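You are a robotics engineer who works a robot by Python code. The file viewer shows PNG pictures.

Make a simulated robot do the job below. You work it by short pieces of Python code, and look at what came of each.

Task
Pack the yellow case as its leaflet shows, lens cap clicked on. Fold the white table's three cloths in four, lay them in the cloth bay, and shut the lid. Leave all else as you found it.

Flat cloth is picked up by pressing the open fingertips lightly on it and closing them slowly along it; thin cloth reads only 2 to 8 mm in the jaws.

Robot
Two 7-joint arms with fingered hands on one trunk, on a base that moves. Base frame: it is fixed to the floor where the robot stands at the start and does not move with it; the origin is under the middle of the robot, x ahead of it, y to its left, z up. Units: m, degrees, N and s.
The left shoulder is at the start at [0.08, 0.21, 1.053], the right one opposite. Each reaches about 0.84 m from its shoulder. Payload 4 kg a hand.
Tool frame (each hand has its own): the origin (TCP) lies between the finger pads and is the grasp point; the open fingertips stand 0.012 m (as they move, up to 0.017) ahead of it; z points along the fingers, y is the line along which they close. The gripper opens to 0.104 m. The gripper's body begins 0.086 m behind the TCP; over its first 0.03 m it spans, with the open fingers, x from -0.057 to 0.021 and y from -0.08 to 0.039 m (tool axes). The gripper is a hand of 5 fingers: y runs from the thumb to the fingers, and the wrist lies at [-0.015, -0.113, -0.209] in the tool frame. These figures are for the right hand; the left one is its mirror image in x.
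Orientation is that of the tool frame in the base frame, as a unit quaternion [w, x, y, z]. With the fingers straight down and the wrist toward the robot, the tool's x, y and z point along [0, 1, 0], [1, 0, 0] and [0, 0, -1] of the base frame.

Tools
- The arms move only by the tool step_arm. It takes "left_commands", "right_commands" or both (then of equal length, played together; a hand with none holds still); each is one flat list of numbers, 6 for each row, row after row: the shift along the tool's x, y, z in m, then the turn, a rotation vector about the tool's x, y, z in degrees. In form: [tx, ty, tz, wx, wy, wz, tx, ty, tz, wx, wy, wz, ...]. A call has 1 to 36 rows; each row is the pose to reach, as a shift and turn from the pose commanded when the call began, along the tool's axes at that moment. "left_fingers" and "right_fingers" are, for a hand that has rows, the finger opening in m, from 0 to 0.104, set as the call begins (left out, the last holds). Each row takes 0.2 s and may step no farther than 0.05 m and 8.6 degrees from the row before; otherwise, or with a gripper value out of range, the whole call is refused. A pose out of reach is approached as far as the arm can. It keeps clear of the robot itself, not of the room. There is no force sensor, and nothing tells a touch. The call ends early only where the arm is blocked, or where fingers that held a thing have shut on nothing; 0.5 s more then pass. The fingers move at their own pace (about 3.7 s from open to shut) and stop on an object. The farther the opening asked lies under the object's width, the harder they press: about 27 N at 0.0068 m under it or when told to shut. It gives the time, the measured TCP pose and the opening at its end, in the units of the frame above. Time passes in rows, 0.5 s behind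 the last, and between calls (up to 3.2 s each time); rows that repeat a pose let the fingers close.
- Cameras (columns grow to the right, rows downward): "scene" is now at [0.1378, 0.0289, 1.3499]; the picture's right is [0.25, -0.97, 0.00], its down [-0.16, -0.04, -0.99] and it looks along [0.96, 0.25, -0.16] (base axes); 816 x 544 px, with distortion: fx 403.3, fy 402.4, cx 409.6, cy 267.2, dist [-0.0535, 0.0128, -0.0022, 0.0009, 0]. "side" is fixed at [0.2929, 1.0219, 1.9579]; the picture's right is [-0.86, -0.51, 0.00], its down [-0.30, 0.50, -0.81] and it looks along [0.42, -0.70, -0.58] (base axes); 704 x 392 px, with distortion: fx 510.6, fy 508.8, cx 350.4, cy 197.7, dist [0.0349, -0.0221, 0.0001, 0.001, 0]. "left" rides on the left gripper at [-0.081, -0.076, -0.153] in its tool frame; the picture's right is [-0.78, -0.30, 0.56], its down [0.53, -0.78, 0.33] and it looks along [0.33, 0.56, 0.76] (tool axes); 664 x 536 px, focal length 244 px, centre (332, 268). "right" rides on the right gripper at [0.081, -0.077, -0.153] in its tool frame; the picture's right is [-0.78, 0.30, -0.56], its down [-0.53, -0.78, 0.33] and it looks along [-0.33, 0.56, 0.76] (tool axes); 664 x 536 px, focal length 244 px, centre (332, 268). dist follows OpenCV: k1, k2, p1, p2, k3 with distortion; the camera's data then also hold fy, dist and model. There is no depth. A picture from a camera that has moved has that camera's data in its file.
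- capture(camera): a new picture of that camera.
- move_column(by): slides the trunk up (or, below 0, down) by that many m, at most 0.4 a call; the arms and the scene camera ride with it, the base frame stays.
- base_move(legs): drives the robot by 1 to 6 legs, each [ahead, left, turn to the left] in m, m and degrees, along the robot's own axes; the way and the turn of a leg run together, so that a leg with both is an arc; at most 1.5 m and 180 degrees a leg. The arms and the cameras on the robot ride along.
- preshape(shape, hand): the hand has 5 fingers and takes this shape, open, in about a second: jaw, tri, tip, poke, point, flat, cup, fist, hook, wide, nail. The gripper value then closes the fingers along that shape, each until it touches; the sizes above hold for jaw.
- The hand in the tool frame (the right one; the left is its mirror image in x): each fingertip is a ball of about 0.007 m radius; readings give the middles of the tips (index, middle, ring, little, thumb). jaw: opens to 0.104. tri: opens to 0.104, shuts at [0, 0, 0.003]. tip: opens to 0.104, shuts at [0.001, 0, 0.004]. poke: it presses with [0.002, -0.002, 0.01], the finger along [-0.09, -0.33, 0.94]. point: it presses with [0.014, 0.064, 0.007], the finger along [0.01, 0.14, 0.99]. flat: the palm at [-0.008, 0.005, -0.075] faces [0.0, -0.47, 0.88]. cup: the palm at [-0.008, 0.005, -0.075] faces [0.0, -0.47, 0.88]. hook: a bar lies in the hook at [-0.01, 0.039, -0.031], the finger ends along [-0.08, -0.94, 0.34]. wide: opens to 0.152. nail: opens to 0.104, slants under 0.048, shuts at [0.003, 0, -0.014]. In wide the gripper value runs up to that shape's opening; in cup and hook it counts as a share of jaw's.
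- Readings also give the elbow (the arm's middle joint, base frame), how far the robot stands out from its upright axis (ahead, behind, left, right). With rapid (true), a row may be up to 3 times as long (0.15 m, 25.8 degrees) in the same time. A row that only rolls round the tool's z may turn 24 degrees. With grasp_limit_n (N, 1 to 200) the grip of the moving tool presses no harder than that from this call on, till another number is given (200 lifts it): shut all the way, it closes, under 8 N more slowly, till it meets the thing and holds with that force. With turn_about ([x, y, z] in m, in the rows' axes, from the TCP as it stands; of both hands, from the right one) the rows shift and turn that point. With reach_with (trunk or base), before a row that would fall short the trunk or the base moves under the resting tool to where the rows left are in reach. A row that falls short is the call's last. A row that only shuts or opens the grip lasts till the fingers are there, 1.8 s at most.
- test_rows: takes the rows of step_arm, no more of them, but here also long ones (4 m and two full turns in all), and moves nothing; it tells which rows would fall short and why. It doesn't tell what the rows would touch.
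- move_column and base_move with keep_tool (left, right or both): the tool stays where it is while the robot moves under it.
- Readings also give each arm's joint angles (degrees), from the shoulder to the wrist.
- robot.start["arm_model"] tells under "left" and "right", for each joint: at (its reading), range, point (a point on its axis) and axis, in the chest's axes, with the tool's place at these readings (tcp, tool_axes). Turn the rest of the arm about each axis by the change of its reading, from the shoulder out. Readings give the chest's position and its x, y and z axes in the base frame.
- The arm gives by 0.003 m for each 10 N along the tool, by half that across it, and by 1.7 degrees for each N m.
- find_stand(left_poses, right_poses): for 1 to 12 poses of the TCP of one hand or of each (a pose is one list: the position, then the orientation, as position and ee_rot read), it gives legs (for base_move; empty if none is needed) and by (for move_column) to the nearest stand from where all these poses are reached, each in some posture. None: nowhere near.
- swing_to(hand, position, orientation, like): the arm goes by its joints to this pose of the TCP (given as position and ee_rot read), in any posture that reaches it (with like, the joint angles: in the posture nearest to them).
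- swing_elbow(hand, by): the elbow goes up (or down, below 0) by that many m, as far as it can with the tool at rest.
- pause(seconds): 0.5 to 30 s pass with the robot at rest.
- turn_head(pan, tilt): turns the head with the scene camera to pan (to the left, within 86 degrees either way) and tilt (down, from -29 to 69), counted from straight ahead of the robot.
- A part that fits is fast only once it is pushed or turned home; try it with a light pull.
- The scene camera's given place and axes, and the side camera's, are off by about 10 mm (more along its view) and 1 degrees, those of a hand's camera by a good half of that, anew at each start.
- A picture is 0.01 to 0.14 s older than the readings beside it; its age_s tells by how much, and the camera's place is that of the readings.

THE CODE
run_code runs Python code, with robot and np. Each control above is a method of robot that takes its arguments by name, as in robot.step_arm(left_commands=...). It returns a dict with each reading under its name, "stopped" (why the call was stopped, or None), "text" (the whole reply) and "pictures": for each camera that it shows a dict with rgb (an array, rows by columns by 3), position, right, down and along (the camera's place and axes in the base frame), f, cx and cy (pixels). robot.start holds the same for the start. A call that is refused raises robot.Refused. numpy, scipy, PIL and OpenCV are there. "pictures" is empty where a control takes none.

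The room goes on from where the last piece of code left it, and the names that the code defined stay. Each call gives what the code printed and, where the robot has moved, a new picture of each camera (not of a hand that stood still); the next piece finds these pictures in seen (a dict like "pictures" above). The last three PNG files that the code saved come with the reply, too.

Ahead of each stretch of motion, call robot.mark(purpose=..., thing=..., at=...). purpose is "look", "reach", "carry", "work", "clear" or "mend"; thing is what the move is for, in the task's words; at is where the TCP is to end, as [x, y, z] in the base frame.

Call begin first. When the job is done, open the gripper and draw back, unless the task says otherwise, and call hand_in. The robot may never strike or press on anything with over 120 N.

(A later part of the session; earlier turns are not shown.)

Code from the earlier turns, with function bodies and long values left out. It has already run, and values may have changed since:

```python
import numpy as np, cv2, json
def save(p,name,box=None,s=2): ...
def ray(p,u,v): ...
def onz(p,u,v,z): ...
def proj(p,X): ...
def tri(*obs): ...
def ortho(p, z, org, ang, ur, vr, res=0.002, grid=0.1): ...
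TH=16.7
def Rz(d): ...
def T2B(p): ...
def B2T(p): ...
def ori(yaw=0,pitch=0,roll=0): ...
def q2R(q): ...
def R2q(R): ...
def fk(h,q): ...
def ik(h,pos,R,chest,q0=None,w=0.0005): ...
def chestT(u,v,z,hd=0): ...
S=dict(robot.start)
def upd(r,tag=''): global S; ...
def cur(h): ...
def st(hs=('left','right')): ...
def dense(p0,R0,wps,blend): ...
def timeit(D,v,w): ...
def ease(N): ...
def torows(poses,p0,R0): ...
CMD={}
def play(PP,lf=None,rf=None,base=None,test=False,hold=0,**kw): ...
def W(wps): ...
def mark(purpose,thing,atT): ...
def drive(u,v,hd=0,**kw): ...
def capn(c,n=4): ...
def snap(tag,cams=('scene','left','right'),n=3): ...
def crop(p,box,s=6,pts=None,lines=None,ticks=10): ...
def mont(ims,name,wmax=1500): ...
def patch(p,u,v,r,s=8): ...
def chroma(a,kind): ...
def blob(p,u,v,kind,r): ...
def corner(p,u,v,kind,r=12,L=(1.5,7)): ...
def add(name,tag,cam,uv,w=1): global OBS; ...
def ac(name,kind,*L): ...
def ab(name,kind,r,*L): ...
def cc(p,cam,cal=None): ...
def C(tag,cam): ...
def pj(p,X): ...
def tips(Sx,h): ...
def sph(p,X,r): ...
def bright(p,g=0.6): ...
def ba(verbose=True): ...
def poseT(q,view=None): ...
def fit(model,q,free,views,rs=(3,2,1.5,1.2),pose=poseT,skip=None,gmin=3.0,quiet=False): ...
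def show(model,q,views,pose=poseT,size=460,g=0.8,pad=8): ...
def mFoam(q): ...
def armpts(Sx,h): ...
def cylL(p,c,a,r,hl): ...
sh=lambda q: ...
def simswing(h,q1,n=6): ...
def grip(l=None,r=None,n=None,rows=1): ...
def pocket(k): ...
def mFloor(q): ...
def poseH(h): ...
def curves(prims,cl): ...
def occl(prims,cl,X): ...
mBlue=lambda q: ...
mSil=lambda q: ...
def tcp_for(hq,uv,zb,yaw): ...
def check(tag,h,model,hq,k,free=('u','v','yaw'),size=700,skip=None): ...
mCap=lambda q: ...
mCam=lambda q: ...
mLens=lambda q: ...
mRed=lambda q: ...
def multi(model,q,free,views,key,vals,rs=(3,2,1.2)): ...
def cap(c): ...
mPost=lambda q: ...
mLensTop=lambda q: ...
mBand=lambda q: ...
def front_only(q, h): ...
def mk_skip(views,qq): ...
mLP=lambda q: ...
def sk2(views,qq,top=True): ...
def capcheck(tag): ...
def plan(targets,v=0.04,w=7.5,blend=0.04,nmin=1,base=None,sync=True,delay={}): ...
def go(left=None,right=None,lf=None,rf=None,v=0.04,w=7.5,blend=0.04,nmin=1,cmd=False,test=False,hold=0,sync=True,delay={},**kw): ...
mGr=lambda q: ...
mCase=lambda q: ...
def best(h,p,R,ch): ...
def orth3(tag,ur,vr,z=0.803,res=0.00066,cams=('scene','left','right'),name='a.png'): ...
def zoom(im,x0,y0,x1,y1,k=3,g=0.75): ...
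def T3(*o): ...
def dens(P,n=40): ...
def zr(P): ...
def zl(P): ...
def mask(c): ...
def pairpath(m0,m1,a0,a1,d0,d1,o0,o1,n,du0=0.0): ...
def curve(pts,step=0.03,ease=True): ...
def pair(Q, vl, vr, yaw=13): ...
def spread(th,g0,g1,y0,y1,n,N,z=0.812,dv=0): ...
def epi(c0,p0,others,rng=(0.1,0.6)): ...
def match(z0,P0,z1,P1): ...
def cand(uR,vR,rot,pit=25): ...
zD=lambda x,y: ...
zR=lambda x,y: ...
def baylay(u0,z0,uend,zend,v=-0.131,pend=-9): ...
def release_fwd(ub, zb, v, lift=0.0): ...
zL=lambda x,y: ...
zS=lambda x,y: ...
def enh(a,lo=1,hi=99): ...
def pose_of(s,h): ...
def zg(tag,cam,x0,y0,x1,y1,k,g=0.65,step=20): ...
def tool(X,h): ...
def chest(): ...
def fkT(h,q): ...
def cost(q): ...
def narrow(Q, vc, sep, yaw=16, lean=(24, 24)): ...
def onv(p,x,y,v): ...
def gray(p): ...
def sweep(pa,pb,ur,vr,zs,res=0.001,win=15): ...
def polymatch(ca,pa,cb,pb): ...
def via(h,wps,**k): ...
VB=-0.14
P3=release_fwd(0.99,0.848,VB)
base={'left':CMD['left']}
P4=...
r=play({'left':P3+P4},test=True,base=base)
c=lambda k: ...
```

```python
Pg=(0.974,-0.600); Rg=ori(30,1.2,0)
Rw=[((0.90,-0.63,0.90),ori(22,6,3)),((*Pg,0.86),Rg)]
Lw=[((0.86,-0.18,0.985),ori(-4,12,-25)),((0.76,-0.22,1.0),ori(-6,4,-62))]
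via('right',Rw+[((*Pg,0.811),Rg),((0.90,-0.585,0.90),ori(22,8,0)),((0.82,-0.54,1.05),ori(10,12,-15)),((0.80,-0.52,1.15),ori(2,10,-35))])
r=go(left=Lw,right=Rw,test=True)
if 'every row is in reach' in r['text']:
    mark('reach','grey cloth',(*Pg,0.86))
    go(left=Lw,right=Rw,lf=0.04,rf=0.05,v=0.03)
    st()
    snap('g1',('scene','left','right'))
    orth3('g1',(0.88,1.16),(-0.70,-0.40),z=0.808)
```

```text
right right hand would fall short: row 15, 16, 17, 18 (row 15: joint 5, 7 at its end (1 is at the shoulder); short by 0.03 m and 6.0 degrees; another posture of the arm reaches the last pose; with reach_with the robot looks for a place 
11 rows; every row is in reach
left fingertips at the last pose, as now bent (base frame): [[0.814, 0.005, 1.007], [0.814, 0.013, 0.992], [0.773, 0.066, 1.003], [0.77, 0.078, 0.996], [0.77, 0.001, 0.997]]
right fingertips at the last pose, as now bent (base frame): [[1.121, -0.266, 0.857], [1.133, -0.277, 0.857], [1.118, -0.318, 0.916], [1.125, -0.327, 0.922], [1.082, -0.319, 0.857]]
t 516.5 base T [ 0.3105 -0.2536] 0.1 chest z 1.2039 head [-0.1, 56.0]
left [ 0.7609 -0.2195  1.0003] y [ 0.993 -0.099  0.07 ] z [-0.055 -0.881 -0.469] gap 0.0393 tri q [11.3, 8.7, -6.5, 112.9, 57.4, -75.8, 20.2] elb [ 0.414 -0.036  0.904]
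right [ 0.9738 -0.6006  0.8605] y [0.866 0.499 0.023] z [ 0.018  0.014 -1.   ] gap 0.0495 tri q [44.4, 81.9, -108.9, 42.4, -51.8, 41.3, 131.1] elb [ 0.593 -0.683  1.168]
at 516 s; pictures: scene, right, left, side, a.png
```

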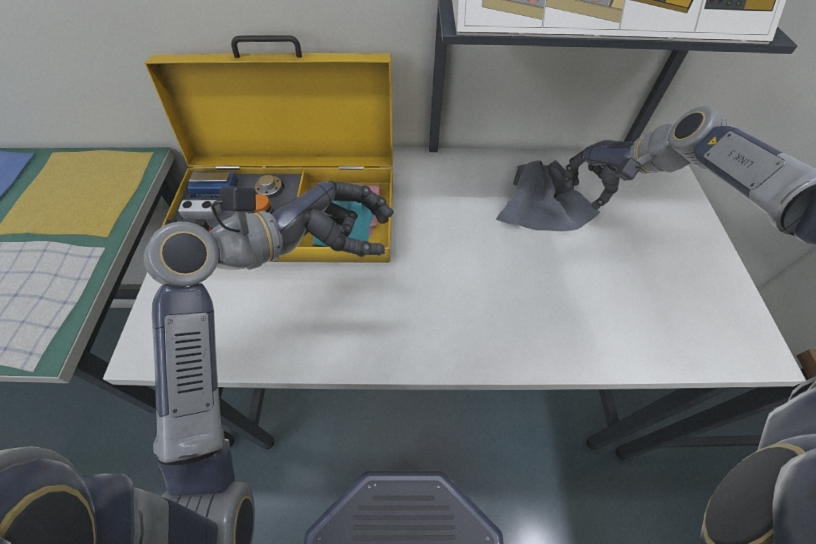

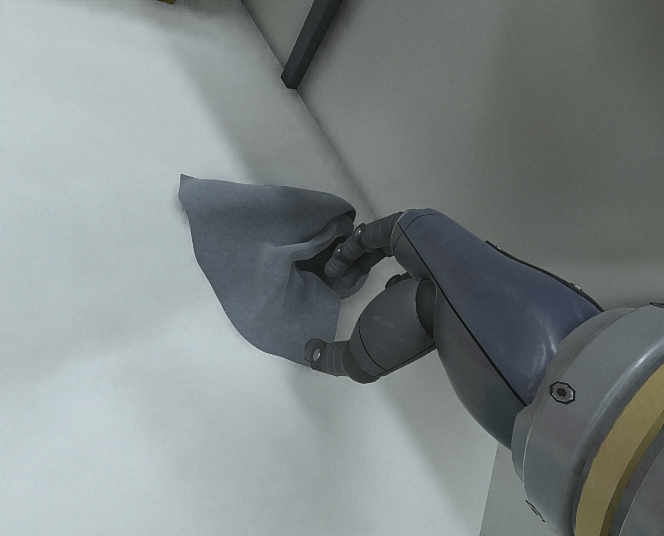

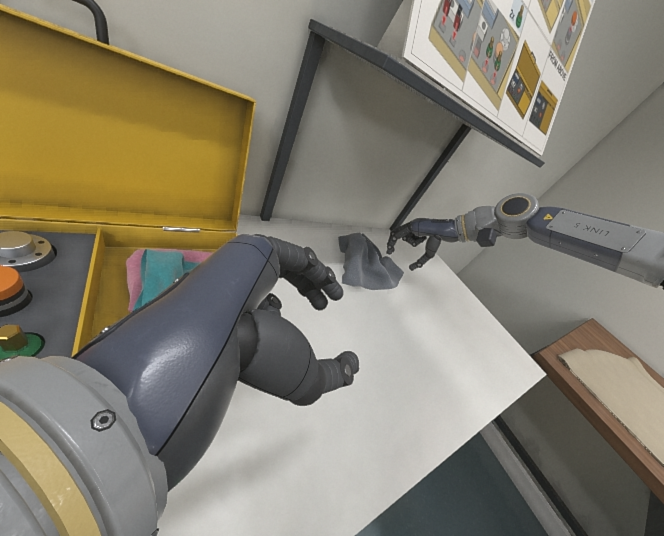

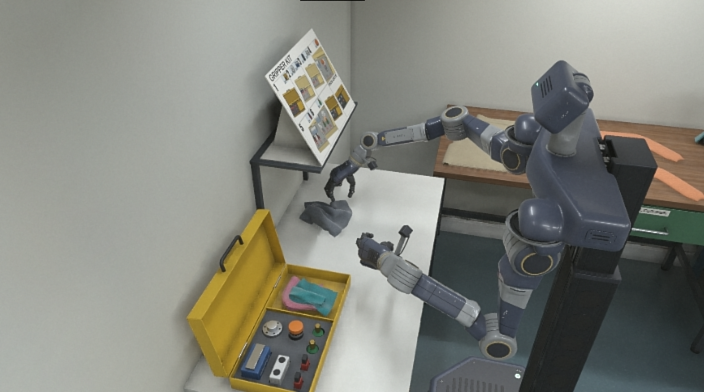

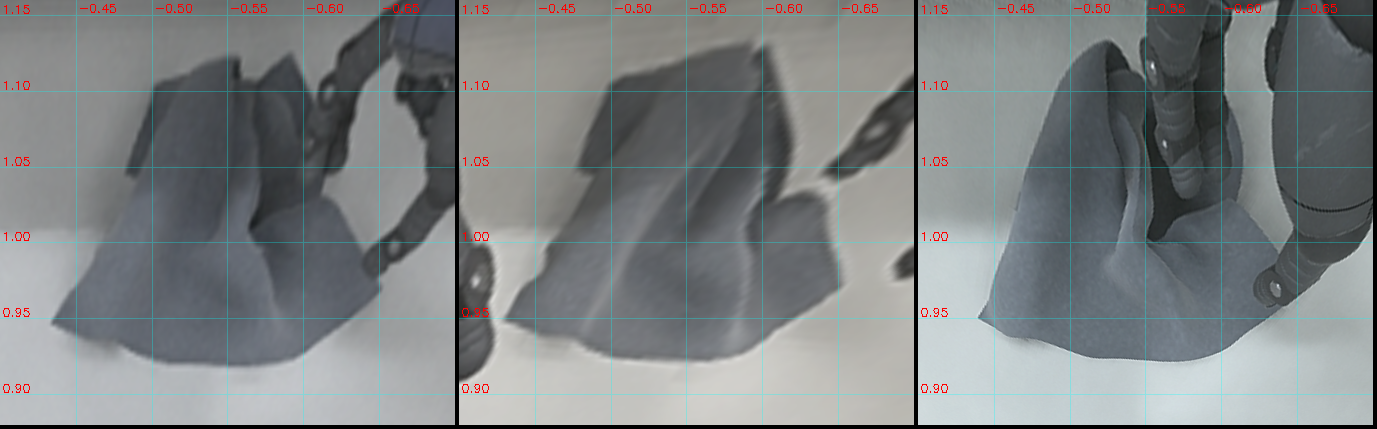

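```python
Pg=(0.971,-0.598)
for tail in ([((0.88,-0.585,0.88),ori(20,25,0)),((0.82,-0.54,1.05),ori(10,20,-10)),((0.80,-0.52,1.15),ori(2,10,-35))],
             [((0.88,-0.585,0.88),ori(10,20,15)),((0.82,-0.54,1.05),ori(10,20,10)),((0.80,-0.52,1.15),ori(2,10,-35))],
             [((0.90,-0.57,0.88),ori(10,10,-15)),((0.82,-0.54,1.05),ori(0,12,-30)),((0.80,-0.52,1.15),ori(2,10,-35))],
             [((0.90,-0.57,0.88),ori(30,35,0)),((0.82,-0.54,1.05),ori(15,35,0)),((0.80,-0.52,1.15),ori(2,10,-35))],
             [((0.90,-0.56,0.88),ori(25,20,20)),((0.82,-0.50,1.0),ori(15,25,25)),((0.80,-0.52,1.15),ori(2,10,-35))],
             [((0.90,-0.585,0.90),ori(22,8,0)),((0.82,-0.54,1.05),ori(10,12,0)),((0.80,-0.50,1.13),ori(8,20,0))]):
    via('right',[((*Pg,0.811),Rg)]+tail)
```

```text
right right hand would fall short: row 11, 12, 13, 14, 15 (row 11: joint 5, 7 at its end (1 is at the shoulder); short by 0.01 m and 3.0 degrees; another posture of the arm reaches the last pose; with reach_with the robot looks for a pl
right right hand would fall short: row 14, 15, 16, 17, 18 (row 14: joint 5, 7 at its end (1 is at the shoulder); short by 0.01 m and 5.0 degrees; another posture of the arm reaches the last pose; with reach_with the robot looks for a pl
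right right hand would fall short: row 6, 7, 8, 9, 10, 11, 12, 13, 14 (row 6: joint 5, 7 at its end (1 is at the shoulder); short by 0.009 m and 2.0 degrees; another posture of the arm reaches the last pose; with reach_with the robot lo
right right hand would fall short: row 14, 15, 16, 17, 18 (row 14: joint 5, 7 at its end (1 is at the shoulder); short by 0.007 m and 3.0 degrees; another posture of the arm reaches the last pose; with reach_with the robot looks for a p
right right hand would fall short: row 15, 16, 17, 18, 19 (row 15: joint 5, 7 at its end (1 is at the shoulder); short by 0.013 m and 6.0 degrees; another posture of the arm reaches the last pose; with reach_with the robot looks for a p
right every row is in reach
at 516 s; pictures: scene, side
```

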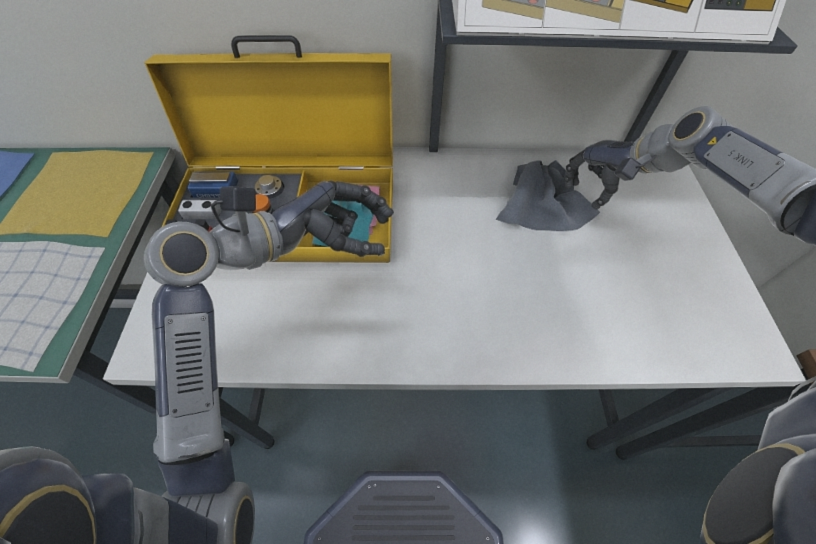

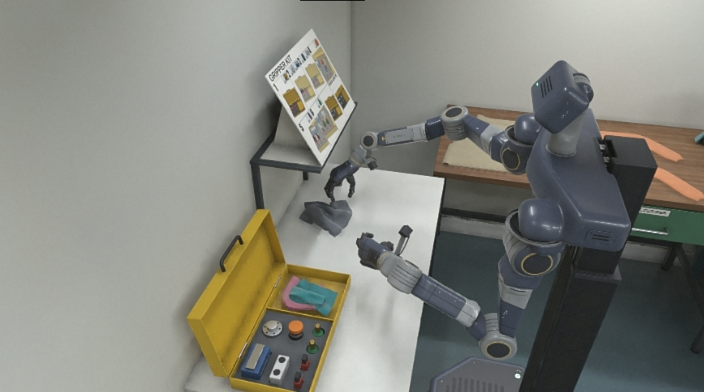

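```python
ch=chest(); qn=np.array(S['right_joint angles'])
for p0,o0 in (((0.84,-0.57,0.90),(22,15,0)),((0.80,-0.56,0.93),(20,25,0))):
    qa,e,P=ik('right',T2B(p0),ori(*o0),ch,qn); print('start',qa,e,P[0])
    for p1,o1 in (((0.78,-0.52,1.13),(2,10,-30)),((0.76,-0.52,1.05),(8,20,0))):
        qb,e,P=ik('right',T2B(p1),ori(*o1),ch,np.array([50,85,-75,115,45,-90,35.])); print(' end',qb,e)
        for t in np.linspace(0,1,7):
            p,R,pts=fkT('right',qa*(1-t)+qb*t); print('     ',p.round(3),R[:,2].round(2),pts[5].round(2))
```

```text
start [  70.   98. -127.   95.  -45.    1.  140.] 0.0 [ 0.478 -0.749  1.255]
 end [  52.   93.  -68.  121.   47. -107.   44.] 0.0
      [ 0.842 -0.572  0.901] [ 0.24  0.09 -0.97] [ 0.69 -0.65  1.07]
      [ 0.914 -0.527  1.002] [ 0.57  0.11 -0.82] [ 0.71 -0.59  1.11]
      [ 0.945 -0.515  1.087] [ 0.74  0.01 -0.68] [ 0.72 -0.55  1.15]
      [ 0.942 -0.52   1.136] [ 0.75 -0.15 -0.65] [ 0.71 -0.51  1.19]
      [ 0.91  -0.525  1.148] [ 0.62 -0.28 -0.73] [ 0.69 -0.47  1.23]
      [ 0.855 -0.522  1.139] [ 0.41 -0.38 -0.83] [ 0.67 -0.45  1.26]
      [ 0.782 -0.517  1.128] [ 0.17 -0.49 -0.86] [ 0.63 -0.43  1.3 ]
 end [ 87.  61. -74. 130.  51. -68.  26.] 0.0
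      [ 0.842 -0.572  0.901] [ 0.24  0.09 -0.97] [ 0.69 -0.65  1.07]
      [ 0.876 -0.531  0.958] [ 0.47  0.17 -0.87] [ 0.69 -0.61  1.08]
      [ 0.89  -0.526  1.009] [ 0.6   0.15 -0.78] [ 0.68 -0.58  1.1 ]
      [ 0.883 -0.538  1.039] [ 0.63  0.08 -0.77] [ 0.66 -0.57  1.13]
      [ 0.857 -0.546  1.049] [ 0.57  0.03 -0.82] [ 0.64 -0.56  1.16]
      [ 0.815 -0.54   1.049] [ 0.45  0.04 -0.89] [ 0.62 -0.56  1.18]
      [ 0.761 -0.521  1.048] [ 0.34  0.05 -0.94] [ 0.59 -0.56  1.21]
start [  97.   64. -102.  108. -108.   26.  168.] 0.0 [ 0.339 -0.732  1.075]
 end [  52.   93.  -68.  121.   47. -107.   44.] 0.0
      [ 0.802 -0.56   0.931] [ 0.4   0.14 -0.91] [ 0.63 -0.64  1.07]
      [ 0.856 -0.51   1.07 ] [ 0.73  0.29 -0.62] [ 0.65 -0.62  1.11]
      [ 0.885 -0.51   1.189] [ 0.91  0.24 -0.34] [ 0.66 -0.59  1.15]
      [ 0.902 -0.538  1.247] [ 0.96  0.04 -0.27] [ 0.67 -0.55  1.19]
      [ 0.902 -0.554  1.232] [ 0.87 -0.17 -0.47] [ 0.67 -0.51  1.23]
      [ 0.866 -0.54   1.176] [ 0.57 -0.31 -0.76] [ 0.66 -0.47  1.26]
      [ 0.782 -0.517  1.128] [ 0.17 -0.49 -0.86] [ 0.63 -0.43  1.3 ]
 end [ 87.  61. -74. 130.  51. -68.  26.] 0.0
      [ 0.802 -0.56   0.931] [ 0.4   0.14 -0.91] [ 0.63 -0.64  1.07]
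      [ 0.834 -0.518  1.043] [ 0.68  0.3  -0.67] [ 0.63 -0.62  1.1 ]
      [ 0.85  -0.53   1.137] [ 0.86  0.27 -0.43] [ 0.63 -0.61  1.12]
      [ 0.856 -0.569  1.178] [ 0.92  0.12 -0.36] [ 0.62 -0.6   1.15]
      [ 0.85  -0.593  1.158] [ 0.85  0.   -0.52] [ 0.61 -0.58  1.17]
      [ 0.823 -0.575  1.103] [ 0.64  0.01 -0.76] [ 0.6  -0.57  1.19]
      [ 0.761 -0.521  1.048] [ 0.34  0.05 -0.94] [ 0.59 -0.56  1.21]
at 516 s; pictures: none, as the robot has not moved
```

```python
mark('reach','grey cloth',(*Pg,0.811))
play({'right':[(T2B((*Pg,z)),Rg) for z in (0.848,0.835,0.824,0.817,0.813,0.8112,0.8108)]})
mark('work','grey cloth',(*Pg,0.811))
play({'right':[(T2B((*Pg,0.8110)),Rg)]},base={'right':CMD['right']},rf=0.0,hold=9,grasp_limit_n=15)
st(['right']); print([S['right_fingertips'][i] for i in (0,1,4)])
snap('g2',('scene','right'))
mont([zg('g2','right',130,130,450,420,3),zg('g2','scene',480,140,640,250,5)],'a.png',1800)
```

```text
right off target by [ 0.0003 -0.0001  0.0018]
right off target by [ 0.0004 -0.0003  0.0026]
t 522.8 base T [ 0.3105 -0.2536] 0.1 chest z 1.2039 head [-0.1, 56.0]
right [ 0.9714 -0.5983  0.8136] y [0.867 0.498 0.019] z [ 0.018  0.006 -1.   ] gap 0.0 tri q [42.2, 76.0, -108.4, 37.4, -51.8, 39.0, 126.5] elb [ 0.597 -0.672  1.138]
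[[0.0085, 0.0024, 0.0045], [-0.008, 0.0054, 0.0042], [-0.001, -0.0088, 0.004]]
at 523 s; pictures: scene, right, side, a.png
```

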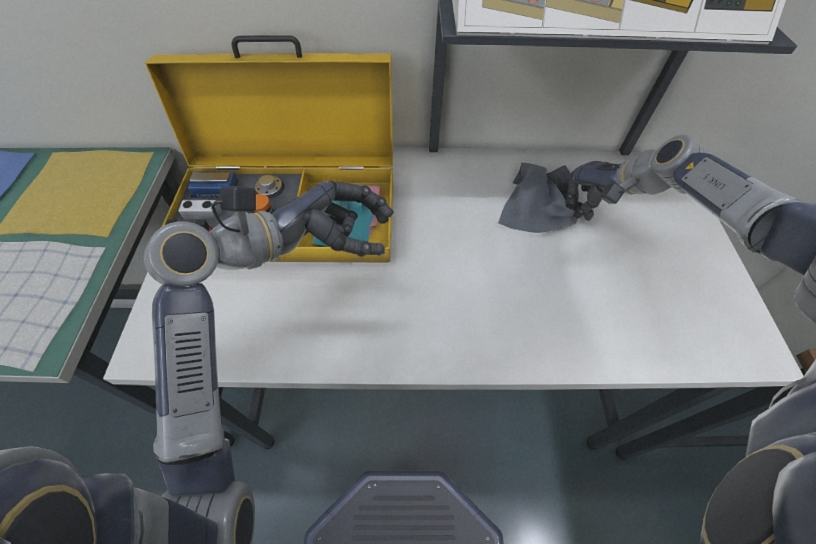

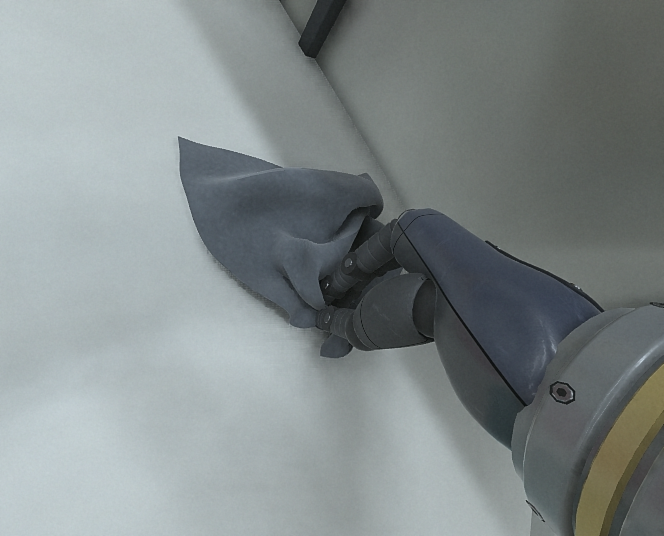

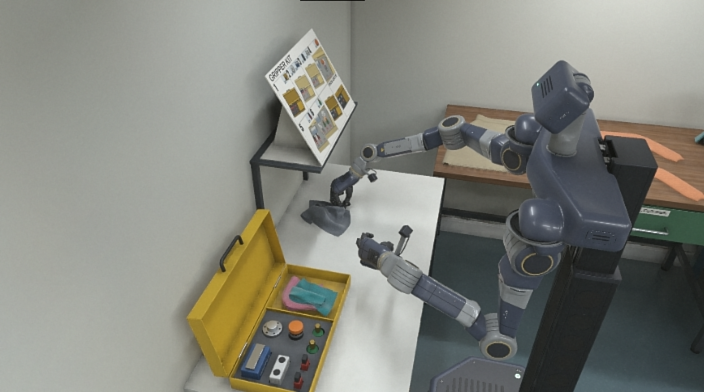

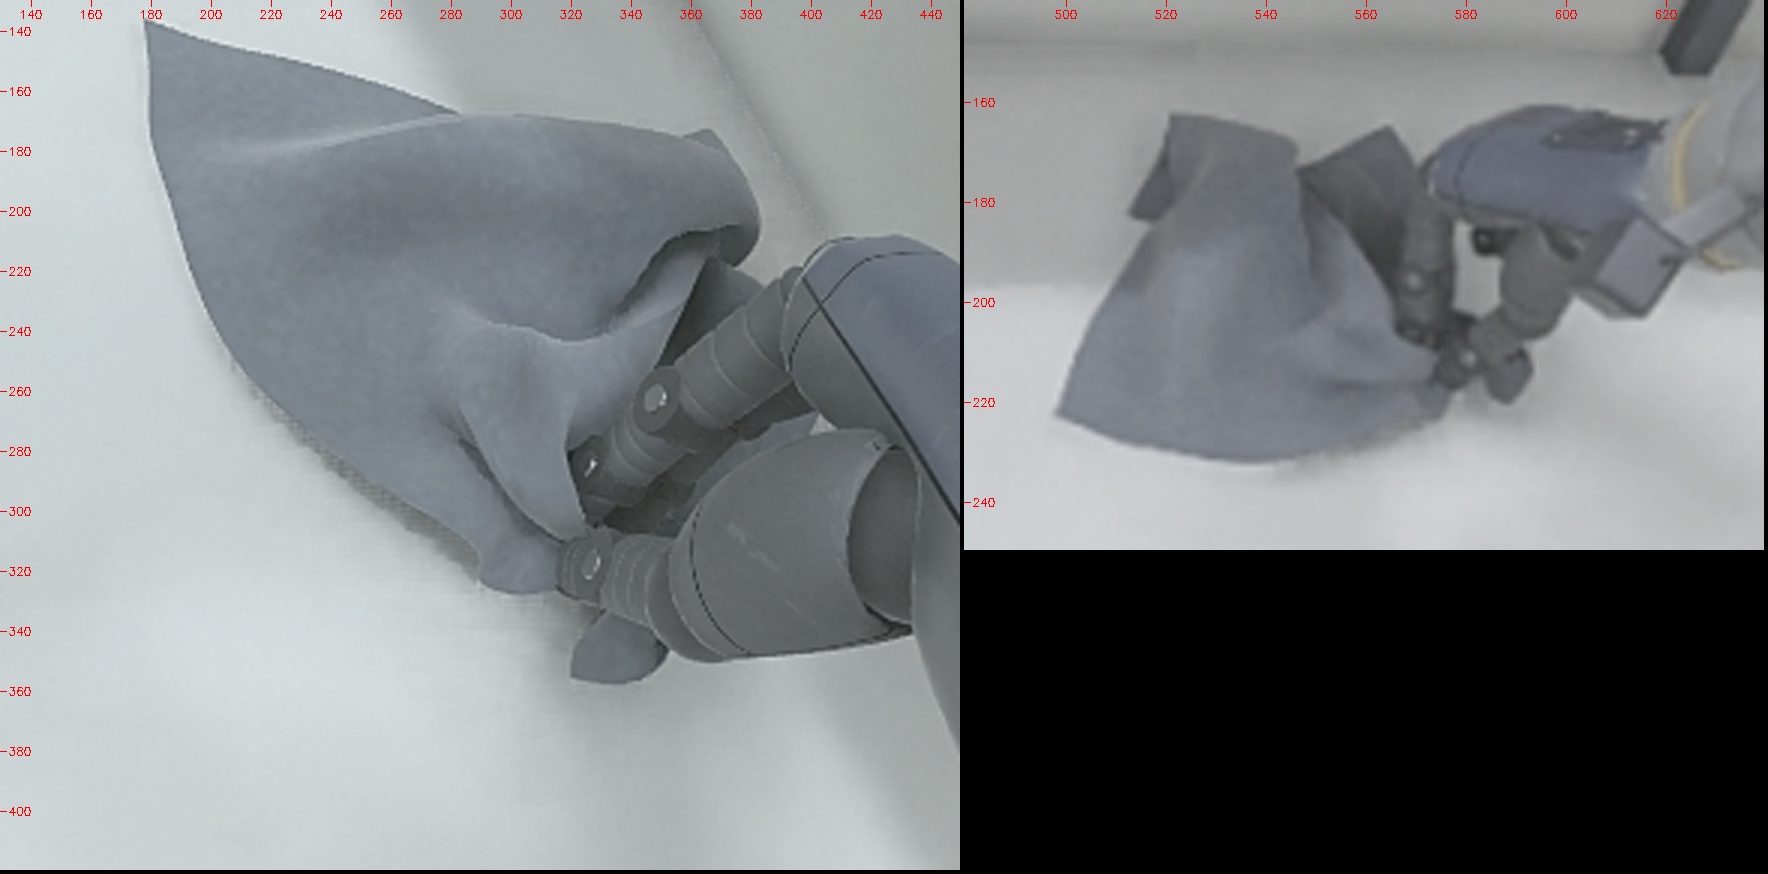

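```python
Rw=[((0.955,-0.595,0.845),ori(29,3,0),0.015),((0.89,-0.585,0.88),ori(25,10,0),0.028),((0.82,-0.57,0.91),ori(22,16,0),0.028)]
r=go(right=Rw,test=True,cmd=True)
if 'every row is in reach' in r['text']:
    mark('work','grey cloth',(0.82,-0.57,0.91))
    go(right=Rw,cmd=True); st(['right'])
    ch=chest(); qa=np.array(S['right_joint angles'])
    for p1,o1,g in (((0.78,-0.52,1.12),(4,12,-20),[52,90,-70,120,47,-100,44.]),((0.76,-0.52,1.07),(6,15,-8),[70,75,-74,126,50,-80,32.])):
        qb,e,P=ik('right',T2B(p1),ori(*o1),ch,np.array(g)); print(' end',qb,e)
        for t in np.linspace(0,1,7):
            p,R,pts=fkT('right',qa*(1-t)+qb*t); print('     ',p.round(3),R[:,2].round(2),pts[5].round(2))
```

```text
10 rows; every row is in reach
right fingertips at the last pose, as now bent (base frame): [[0.946, -0.301, 0.907], [0.959, -0.312, 0.907], [0.947, -0.344, 0.972], [0.953, -0.354, 0.976], [0.943, -0.315, 0.904]]
t 525.2 base T [ 0.3105 -0.2536] 0.1 chest z 1.2048 head [-0.1, 56.0]
right [ 0.8197 -0.5697  0.9107] y [0.892 0.364 0.268] z [ 0.249  0.097 -0.964] gap 0.0 tri q [74.8, 99.3, -126.2, 100.4, -59.5, 0.3, 152.9] elb [ 0.456 -0.751  1.265]
 end [ 60.  87. -64. 123.  50. -97.  42.] 0.0
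      [ 0.818 -0.571  0.912] [ 0.25  0.1  -0.96] [ 0.67 -0.65  1.08]
      [ 0.889 -0.52   1.018] [ 0.59  0.17 -0.79] [ 0.69 -0.6   1.12]
      [ 0.923 -0.512  1.109] [ 0.77  0.09 -0.63] [ 0.69 -0.56  1.15]
      [ 0.925 -0.526  1.158] [ 0.8  -0.06 -0.6 ] [ 0.69 -0.53  1.19]
      [ 0.901 -0.536  1.164] [ 0.69 -0.18 -0.7 ] [ 0.67 -0.5   1.23]
      [ 0.853 -0.531  1.145] [ 0.48 -0.25 -0.84] [ 0.65 -0.48  1.26]
      [ 0.783 -0.517  1.122] [ 0.23 -0.31 -0.92] [ 0.63 -0.47  1.29]
 end [ 76.  73. -70. 130.  49. -81.  37.] 0.0
      [ 0.818 -0.571  0.912] [ 0.25  0.1  -0.96] [ 0.67 -0.65  1.08]
      [ 0.87  -0.522  0.996] [ 0.54  0.19 -0.82] [ 0.67 -0.61  1.1 ]
      [ 0.895 -0.516  1.066] [ 0.7   0.15 -0.69] [ 0.67 -0.57  1.13]
      [ 0.894 -0.532  1.104] [ 0.74  0.03 -0.67] [ 0.66 -0.55  1.16]
      [ 0.869 -0.544  1.107] [ 0.65 -0.06 -0.76] [ 0.65 -0.53  1.19]
      [ 0.824 -0.54   1.09 ] [ 0.47 -0.09 -0.88] [ 0.62 -0.53  1.22]
      [ 0.761 -0.521  1.069] [ 0.27 -0.11 -0.96] [ 0.6  -0.52  1.24]
at 525 s; pictures: scene, right, side
```

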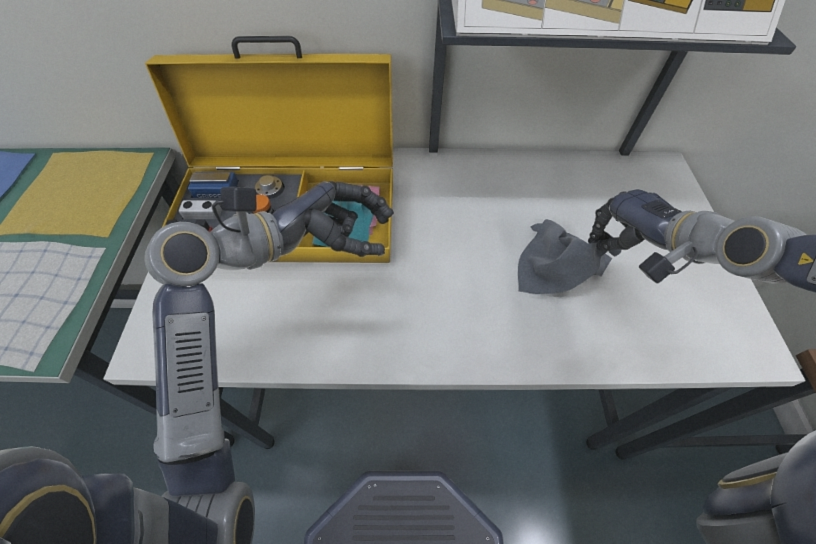

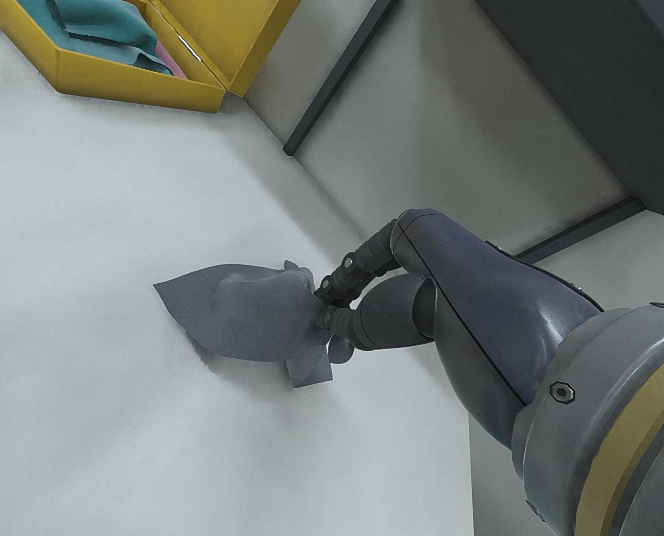

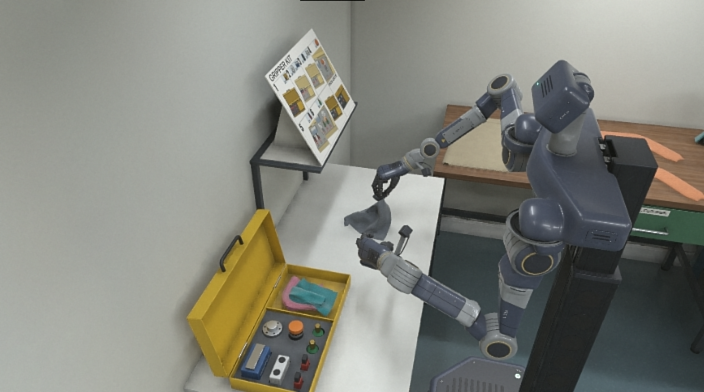

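```python
H=((0.79,-0.52,1.15),ori(2,10,-30))
for mid in ([],[((0.80,-0.56,0.94),ori(10,14,-10))],[((0.80,-0.55,0.94),ori(0,16,0))],[((0.81,-0.55,0.94),ori(0,25,15))],[((0.80,-0.56,0.93),ori(20,5,-5))],[((0.79,-0.53,0.93),ori(8,28,0)),((0.79,-0.50,1.03),ori(5,25,0))],[((0.80,-0.55,0.92),ori(12,20,20)),((0.79,-0.52,1.02),ori(5,20,10))]):
    via('right',mid+[H])
```

```text
right right hand would fall short: row 5 (row 5: the arm would meet the robot's body; short by 0.036 m and 6.0 degrees; another posture of the arm reaches the last pose; with reach_with the robot looks for a place from which the rows ar
right right hand would fall short: row 10 (row 10: the arm would meet the robot's body; short by 0.011 m and 1.0 degrees; another posture of the arm reaches the last pose; with reach_with the robot looks for a place from which the rows 
right every row is in reach
right right hand would fall short: row 10 (row 10: the arm would meet the robot's body; short by 0.019 m and 4.0 degrees; another posture of the arm reaches the last pose; with reach_with the robot looks for a place from which the rows 
right right hand would fall short: row 7 (row 7: the arm would meet the robot's body; short by 0.009 m and 1.0 degrees; another posture of the arm reaches the last pose; with reach_with the robot looks for a place from which the rows ar
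right every row is in reach
right right hand would fall short: row 9 (row 9: the arm would meet the robot's body; short by 0.018 m and 6.0 degrees; another posture of the arm reaches the last pose; with reach_with the robot looks for a place from which the rows ar
at 530 s; pictures: scene, side
```

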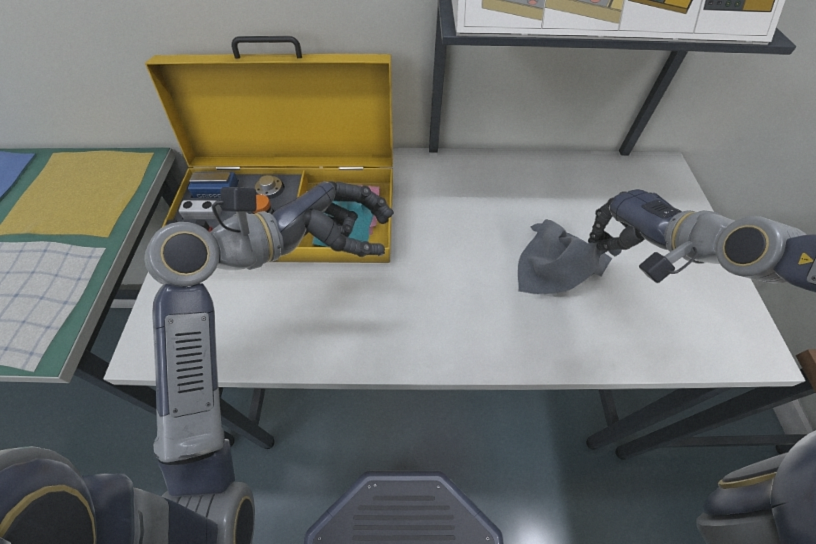

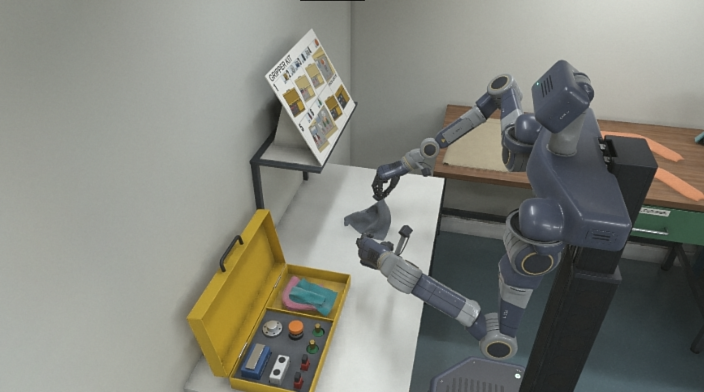

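```python
Rw=[((0.79,-0.53,0.93),ori(8,28,0)),((0.79,-0.50,1.03),ori(5,25,0)),H]
PP=plan({'right':W(Rw)},0.04,7)
r=play(PP,test=True)
if 'every row is in reach' in r['text']:
    mark('work','grey cloth',H[0])
    play(PP); st()
```

```text
11 rows; every row is in reach
right fingertips at the last pose, as now bent (base frame): [[0.907, -0.265, 1.142], [0.913, -0.279, 1.151], [0.886, -0.268, 1.217], [0.886, -0.276, 1.226], [0.898, -0.276, 1.144]]
t 538.7 base T [ 0.3105 -0.2536] 0.1 chest z 1.2017 head [-0.1, 56.0]
left [ 0.7607 -0.2196  1.    ] y [ 0.993 -0.099  0.068] z [-0.057 -0.884 -0.465] gap 0.0393 tri q [11.3, 8.9, -6.5, 112.8, 57.6, -75.8, 20.5] elb [ 0.416 -0.035  0.902]
right [ 0.7895 -0.5204  1.1495] y [0.984 0.028 0.177] z [ 0.168 -0.495 -0.853] gap 0.0 tri q [54.0, 100.3, -67.3, 118.1, 53.5, -103.5, 44.8] elb [ 0.552 -0.713  1.248]
at 539 s; pictures: scene, right, side
```

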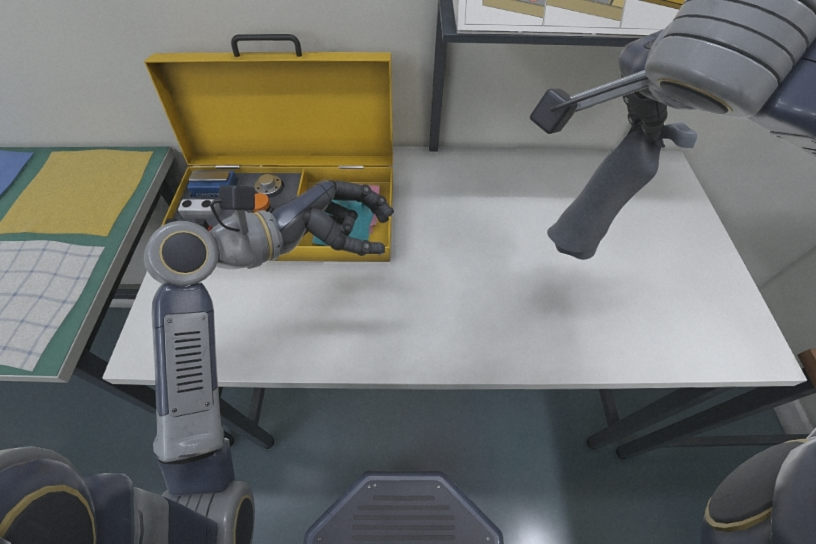

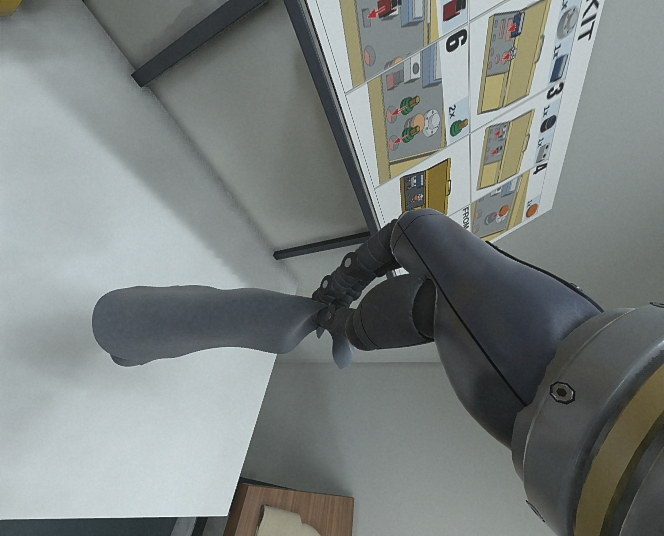

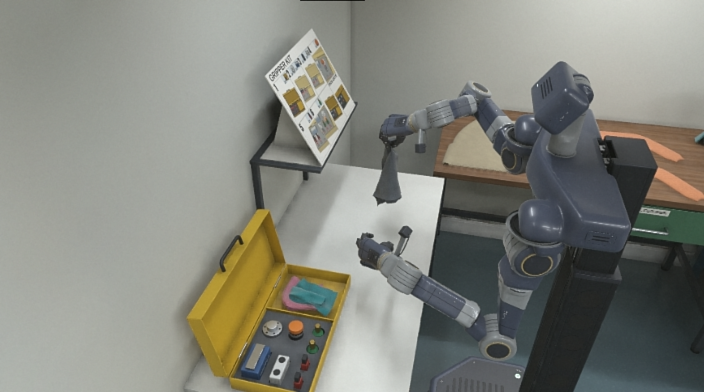

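```python
snap('g3',('scene','left','right','side'),n=8)
mont([enh(zg('g3','scene',535,105,705,270,5,0.55,10)),enh(zg('g3','left',380,140,620,350,4,0.5,20)),enh(zg('g3','right',80,265,365,385,3,0.55,20)),enh(zg('g3','side',360,135,415,215,10,0.55,10))],'a.png',1850)
```

```text
at 541 s; pictures: a.png
```

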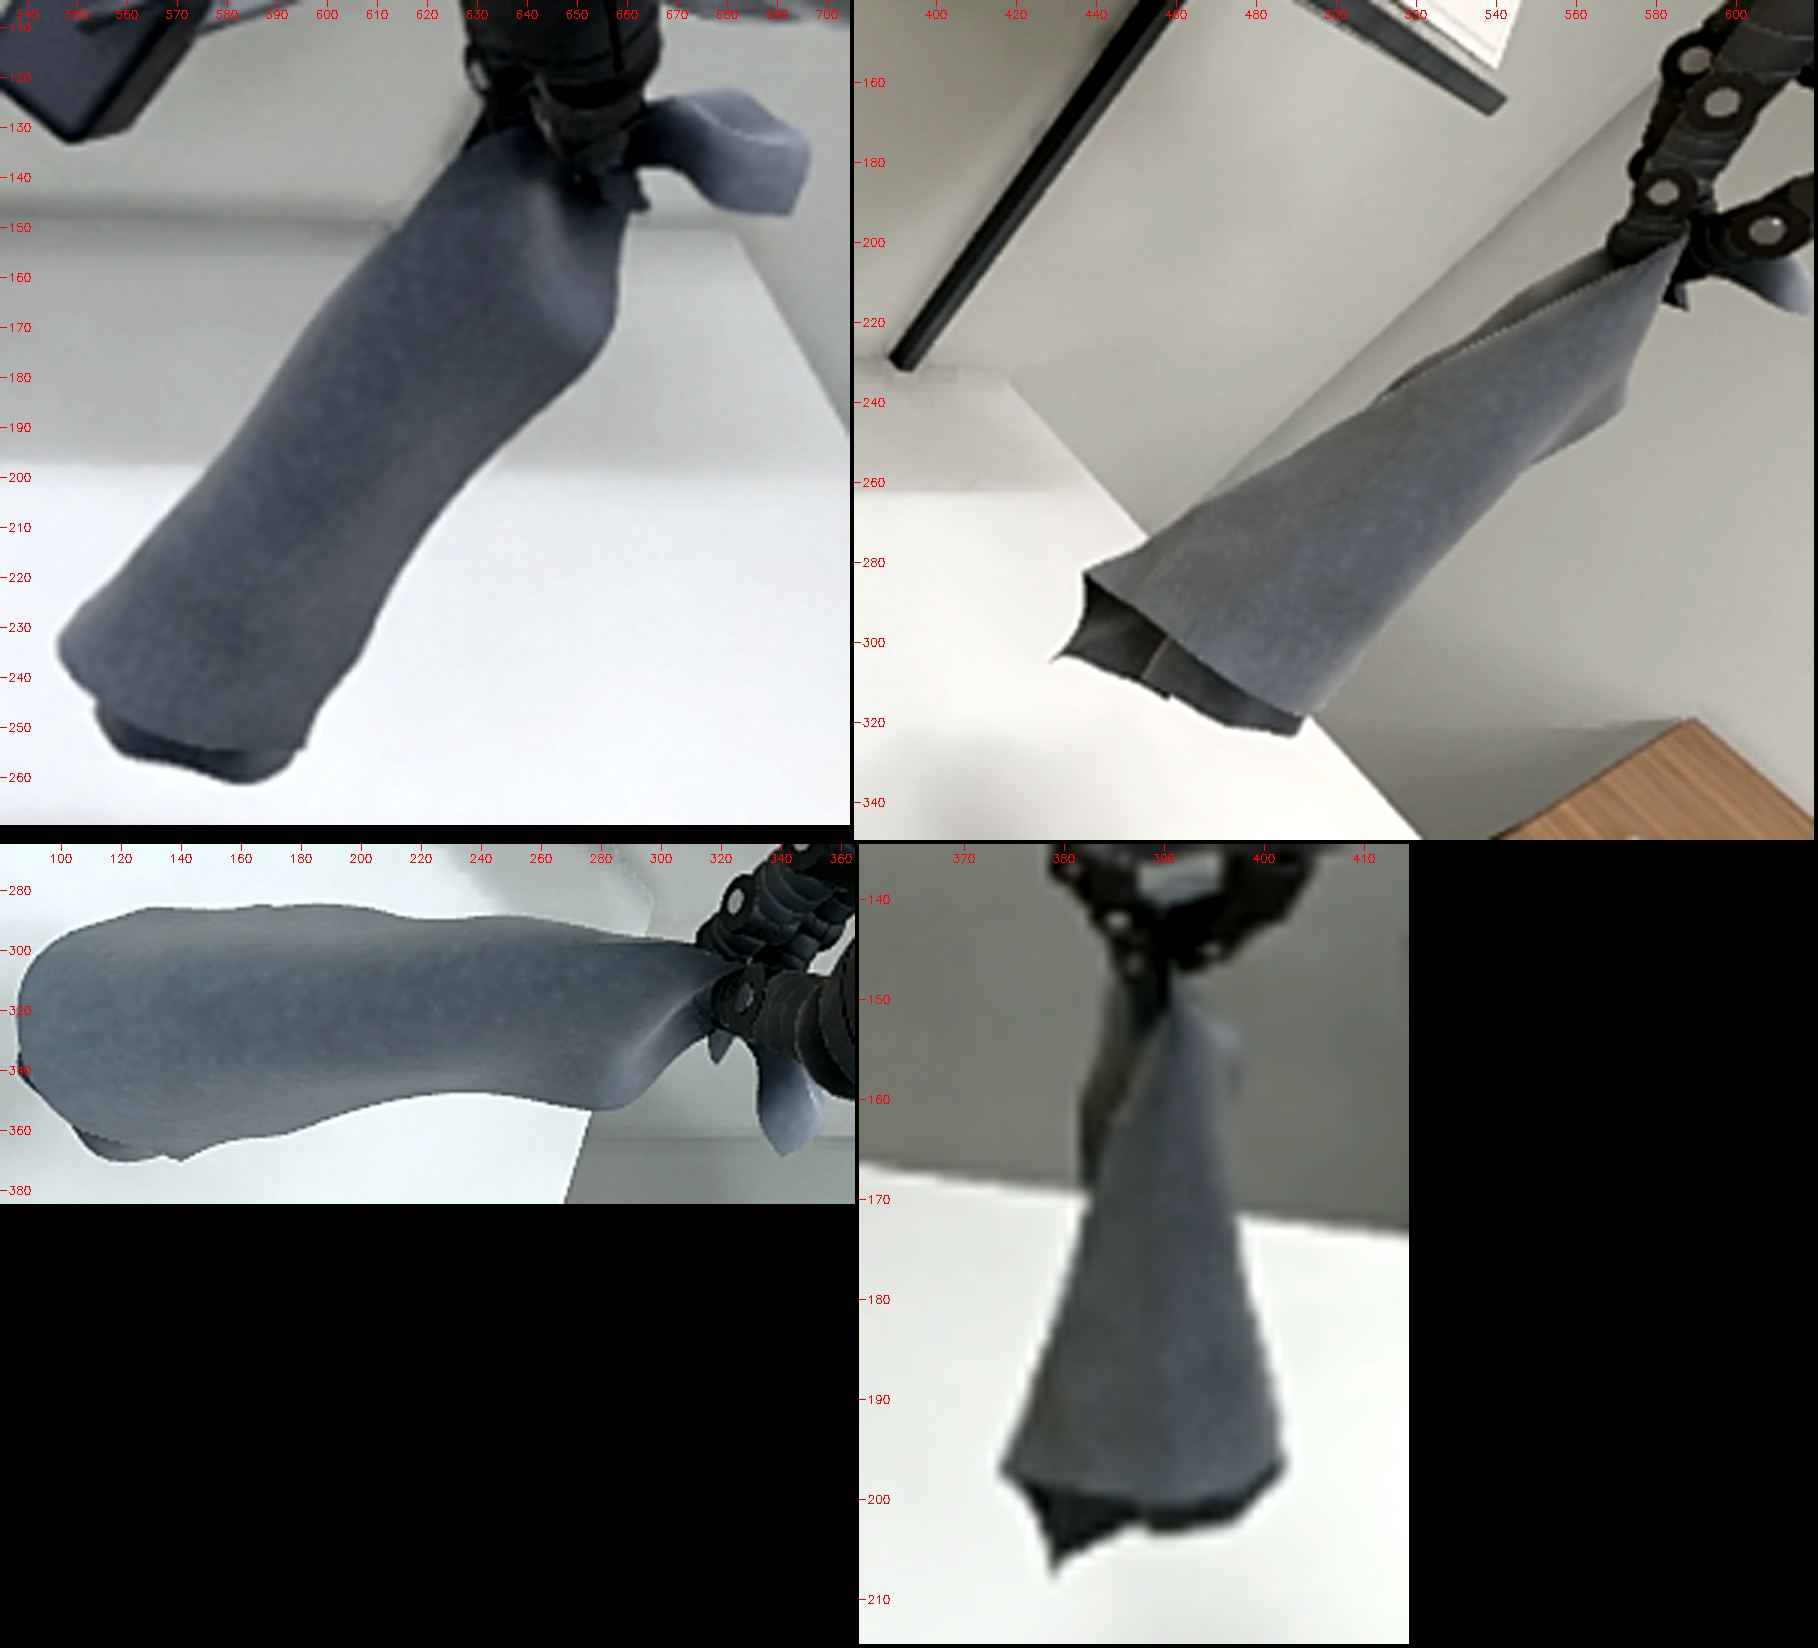

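```python
c=lambda k:C('g3',k)
XE,e=tri((c('left'),437,283),(c('side'),373.7,197)); print('E',B2T(XE),e,pj(c('right'),XE),pj(c('scene'),XE))
XF,e=tri((c('left'),429,305),(c('side'),379,207.5)); print('F',B2T(XF),e,pj(c('right'),XF),pj(c('scene'),XF))
print('outer rim'); polymatch(c('left'),[(445,287),(455,294),(465,302),(478,312),(490,318)],c('side'),[(373.7,197),(380,199),(388,200.5),(394,200.5),(402,197)])
print('outer rim'); polymatch(c('left'),[(445,287),(455,294),(465,302),(478,312),(490,318)],c('scene'),[(552,226),(546,233),(548,239),(554,244),(565,250),(580,254),(595,254)])
print('outer edge'); polymatch(c('left'),[(450,276),(465,266),(485,254),(505,242)],c('side'),[(373.7,197),(377,188),(380,179),(382.5,171),(386,160)])
```

```text
E [ 0.8348 -0.5171  0.9364] [0.0015, 0.0015] [[174.9439 289.0687]] [[571.4122 219.1286]]
F [ 0.813  -0.5078  0.9017] [0.0013, 0.0013] [[138.3655 302.6756]] [[561.55   243.2882]]
outer rim
(445, 287) [(array([ 0.811, -0.484,  0.958]), array([379., 199.]))]
(455, 294) [(array([ 0.785, -0.456,  0.977]), array([385., 200.]))]
(465, 302) [(array([ 0.765, -0.444,  0.986]), array([390., 200.]))]
(478, 312) [(array([ 0.748, -0.454,  0.986]), array([396., 200.]))]
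(490, 318) [(array([ 0.736, -0.465,  0.988]), array([400., 198.]))]
outer rim
(445, 287) []
(455, 294) [(array([ 0.787, -0.463,  0.973]), array([551., 227.]))]
(465, 302) [(array([ 0.767, -0.45 ,  0.983]), array([546., 234.]))]
(478, 312) [(array([ 0.748, -0.456,  0.985]), array([554., 244.])), (array([ 0.76 , -0.531,  0.949]), array([595., 254.]))]
(490, 318) [(array([ 0.736, -0.469,  0.986]), array([565., 250.])), (array([ 0.736, -0.47 ,  0.986]), array([566., 250.])), (array([ 0.736, -0.471,  0.985]), array([566., 250.]))]
outer edge
(450, 276) [(array([ 0.827, -0.509,  0.966]), array([376., 192.]))]
(465, 266) [(array([ 0.818, -0.499,  0.999]), array([378., 186.]))]
(485, 254) [(array([ 0.81 , -0.495,  1.033]), array([380., 178.]))]
(505, 242) [(array([ 0.805, -0.496,  1.061]), array([382., 171.]))]
at 541 s; pictures: none, as the robot has not moved
```

```python
r0=B2T(cur('right')[0]); rt=np.array([0.78,-0.50,1.165]); a=113
E=rt+Rz(a)@(np.array([0.833,-0.515,0.938])-r0); print(E)
Rg=ori(-24,0,-88); zt=(Rz(-TH)@Rg)[:,2]; pre=E+np.array([0,0,0.03])-0.075*zt
Rw=[(tuple(rt),ori(2+a,10,-30))]
Lw=[(tuple(pre),Rg)]
PP=plan({'left':W(Lw),'right':W(Rw)},0.03,6.5)
r=play(PP,test=True)
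if 'every row is in reach' in r['text']:
    mark('work','grey cloth',tuple(pre))
    play(PP,lf=0.035); st()
```

```text
[ 0.758  -0.4621  0.9535]
19 rows; every row is in reach
left fingertips at the last pose, as now bent (base frame): [[0.894, -0.159, 0.994], [0.894, -0.158, 0.977], [0.868, -0.095, 0.963], [0.868, -0.087, 0.951], [0.84, -0.15, 0.986]]
right fingertips at the last pose, as now bent (base frame): [[0.884, -0.256, 1.157], [0.895, -0.246, 1.166], [0.894, -0.275, 1.233], [0.901, -0.272, 1.242], [0.897, -0.258, 1.161]]
t 545.5 base T [ 0.3105 -0.2536] 0.1 chest z 1.2028 head [-0.1, 56.0]
left [ 0.7877 -0.3937  0.9863] y [ 0.912 -0.41  -0.002] z [-0.41  -0.911 -0.041] gap 0.0339 tri q [-8.3, 23.7, -12.4, 74.7, 87.9, -57.9, 8.9] elb [ 0.492 -0.052  0.92 ]
right [ 0.7797 -0.5004  1.1641] y [-0.417  0.891  0.18 ] z [ 0.389  0.354 -0.85 ] gap 0.0 tri q [59.0, 79.6, -46.5, 79.3, 122.2, -102.9, -88.3] elb [ 0.531 -0.72   1.135]
at 546 s; pictures: scene, right, left, side
```

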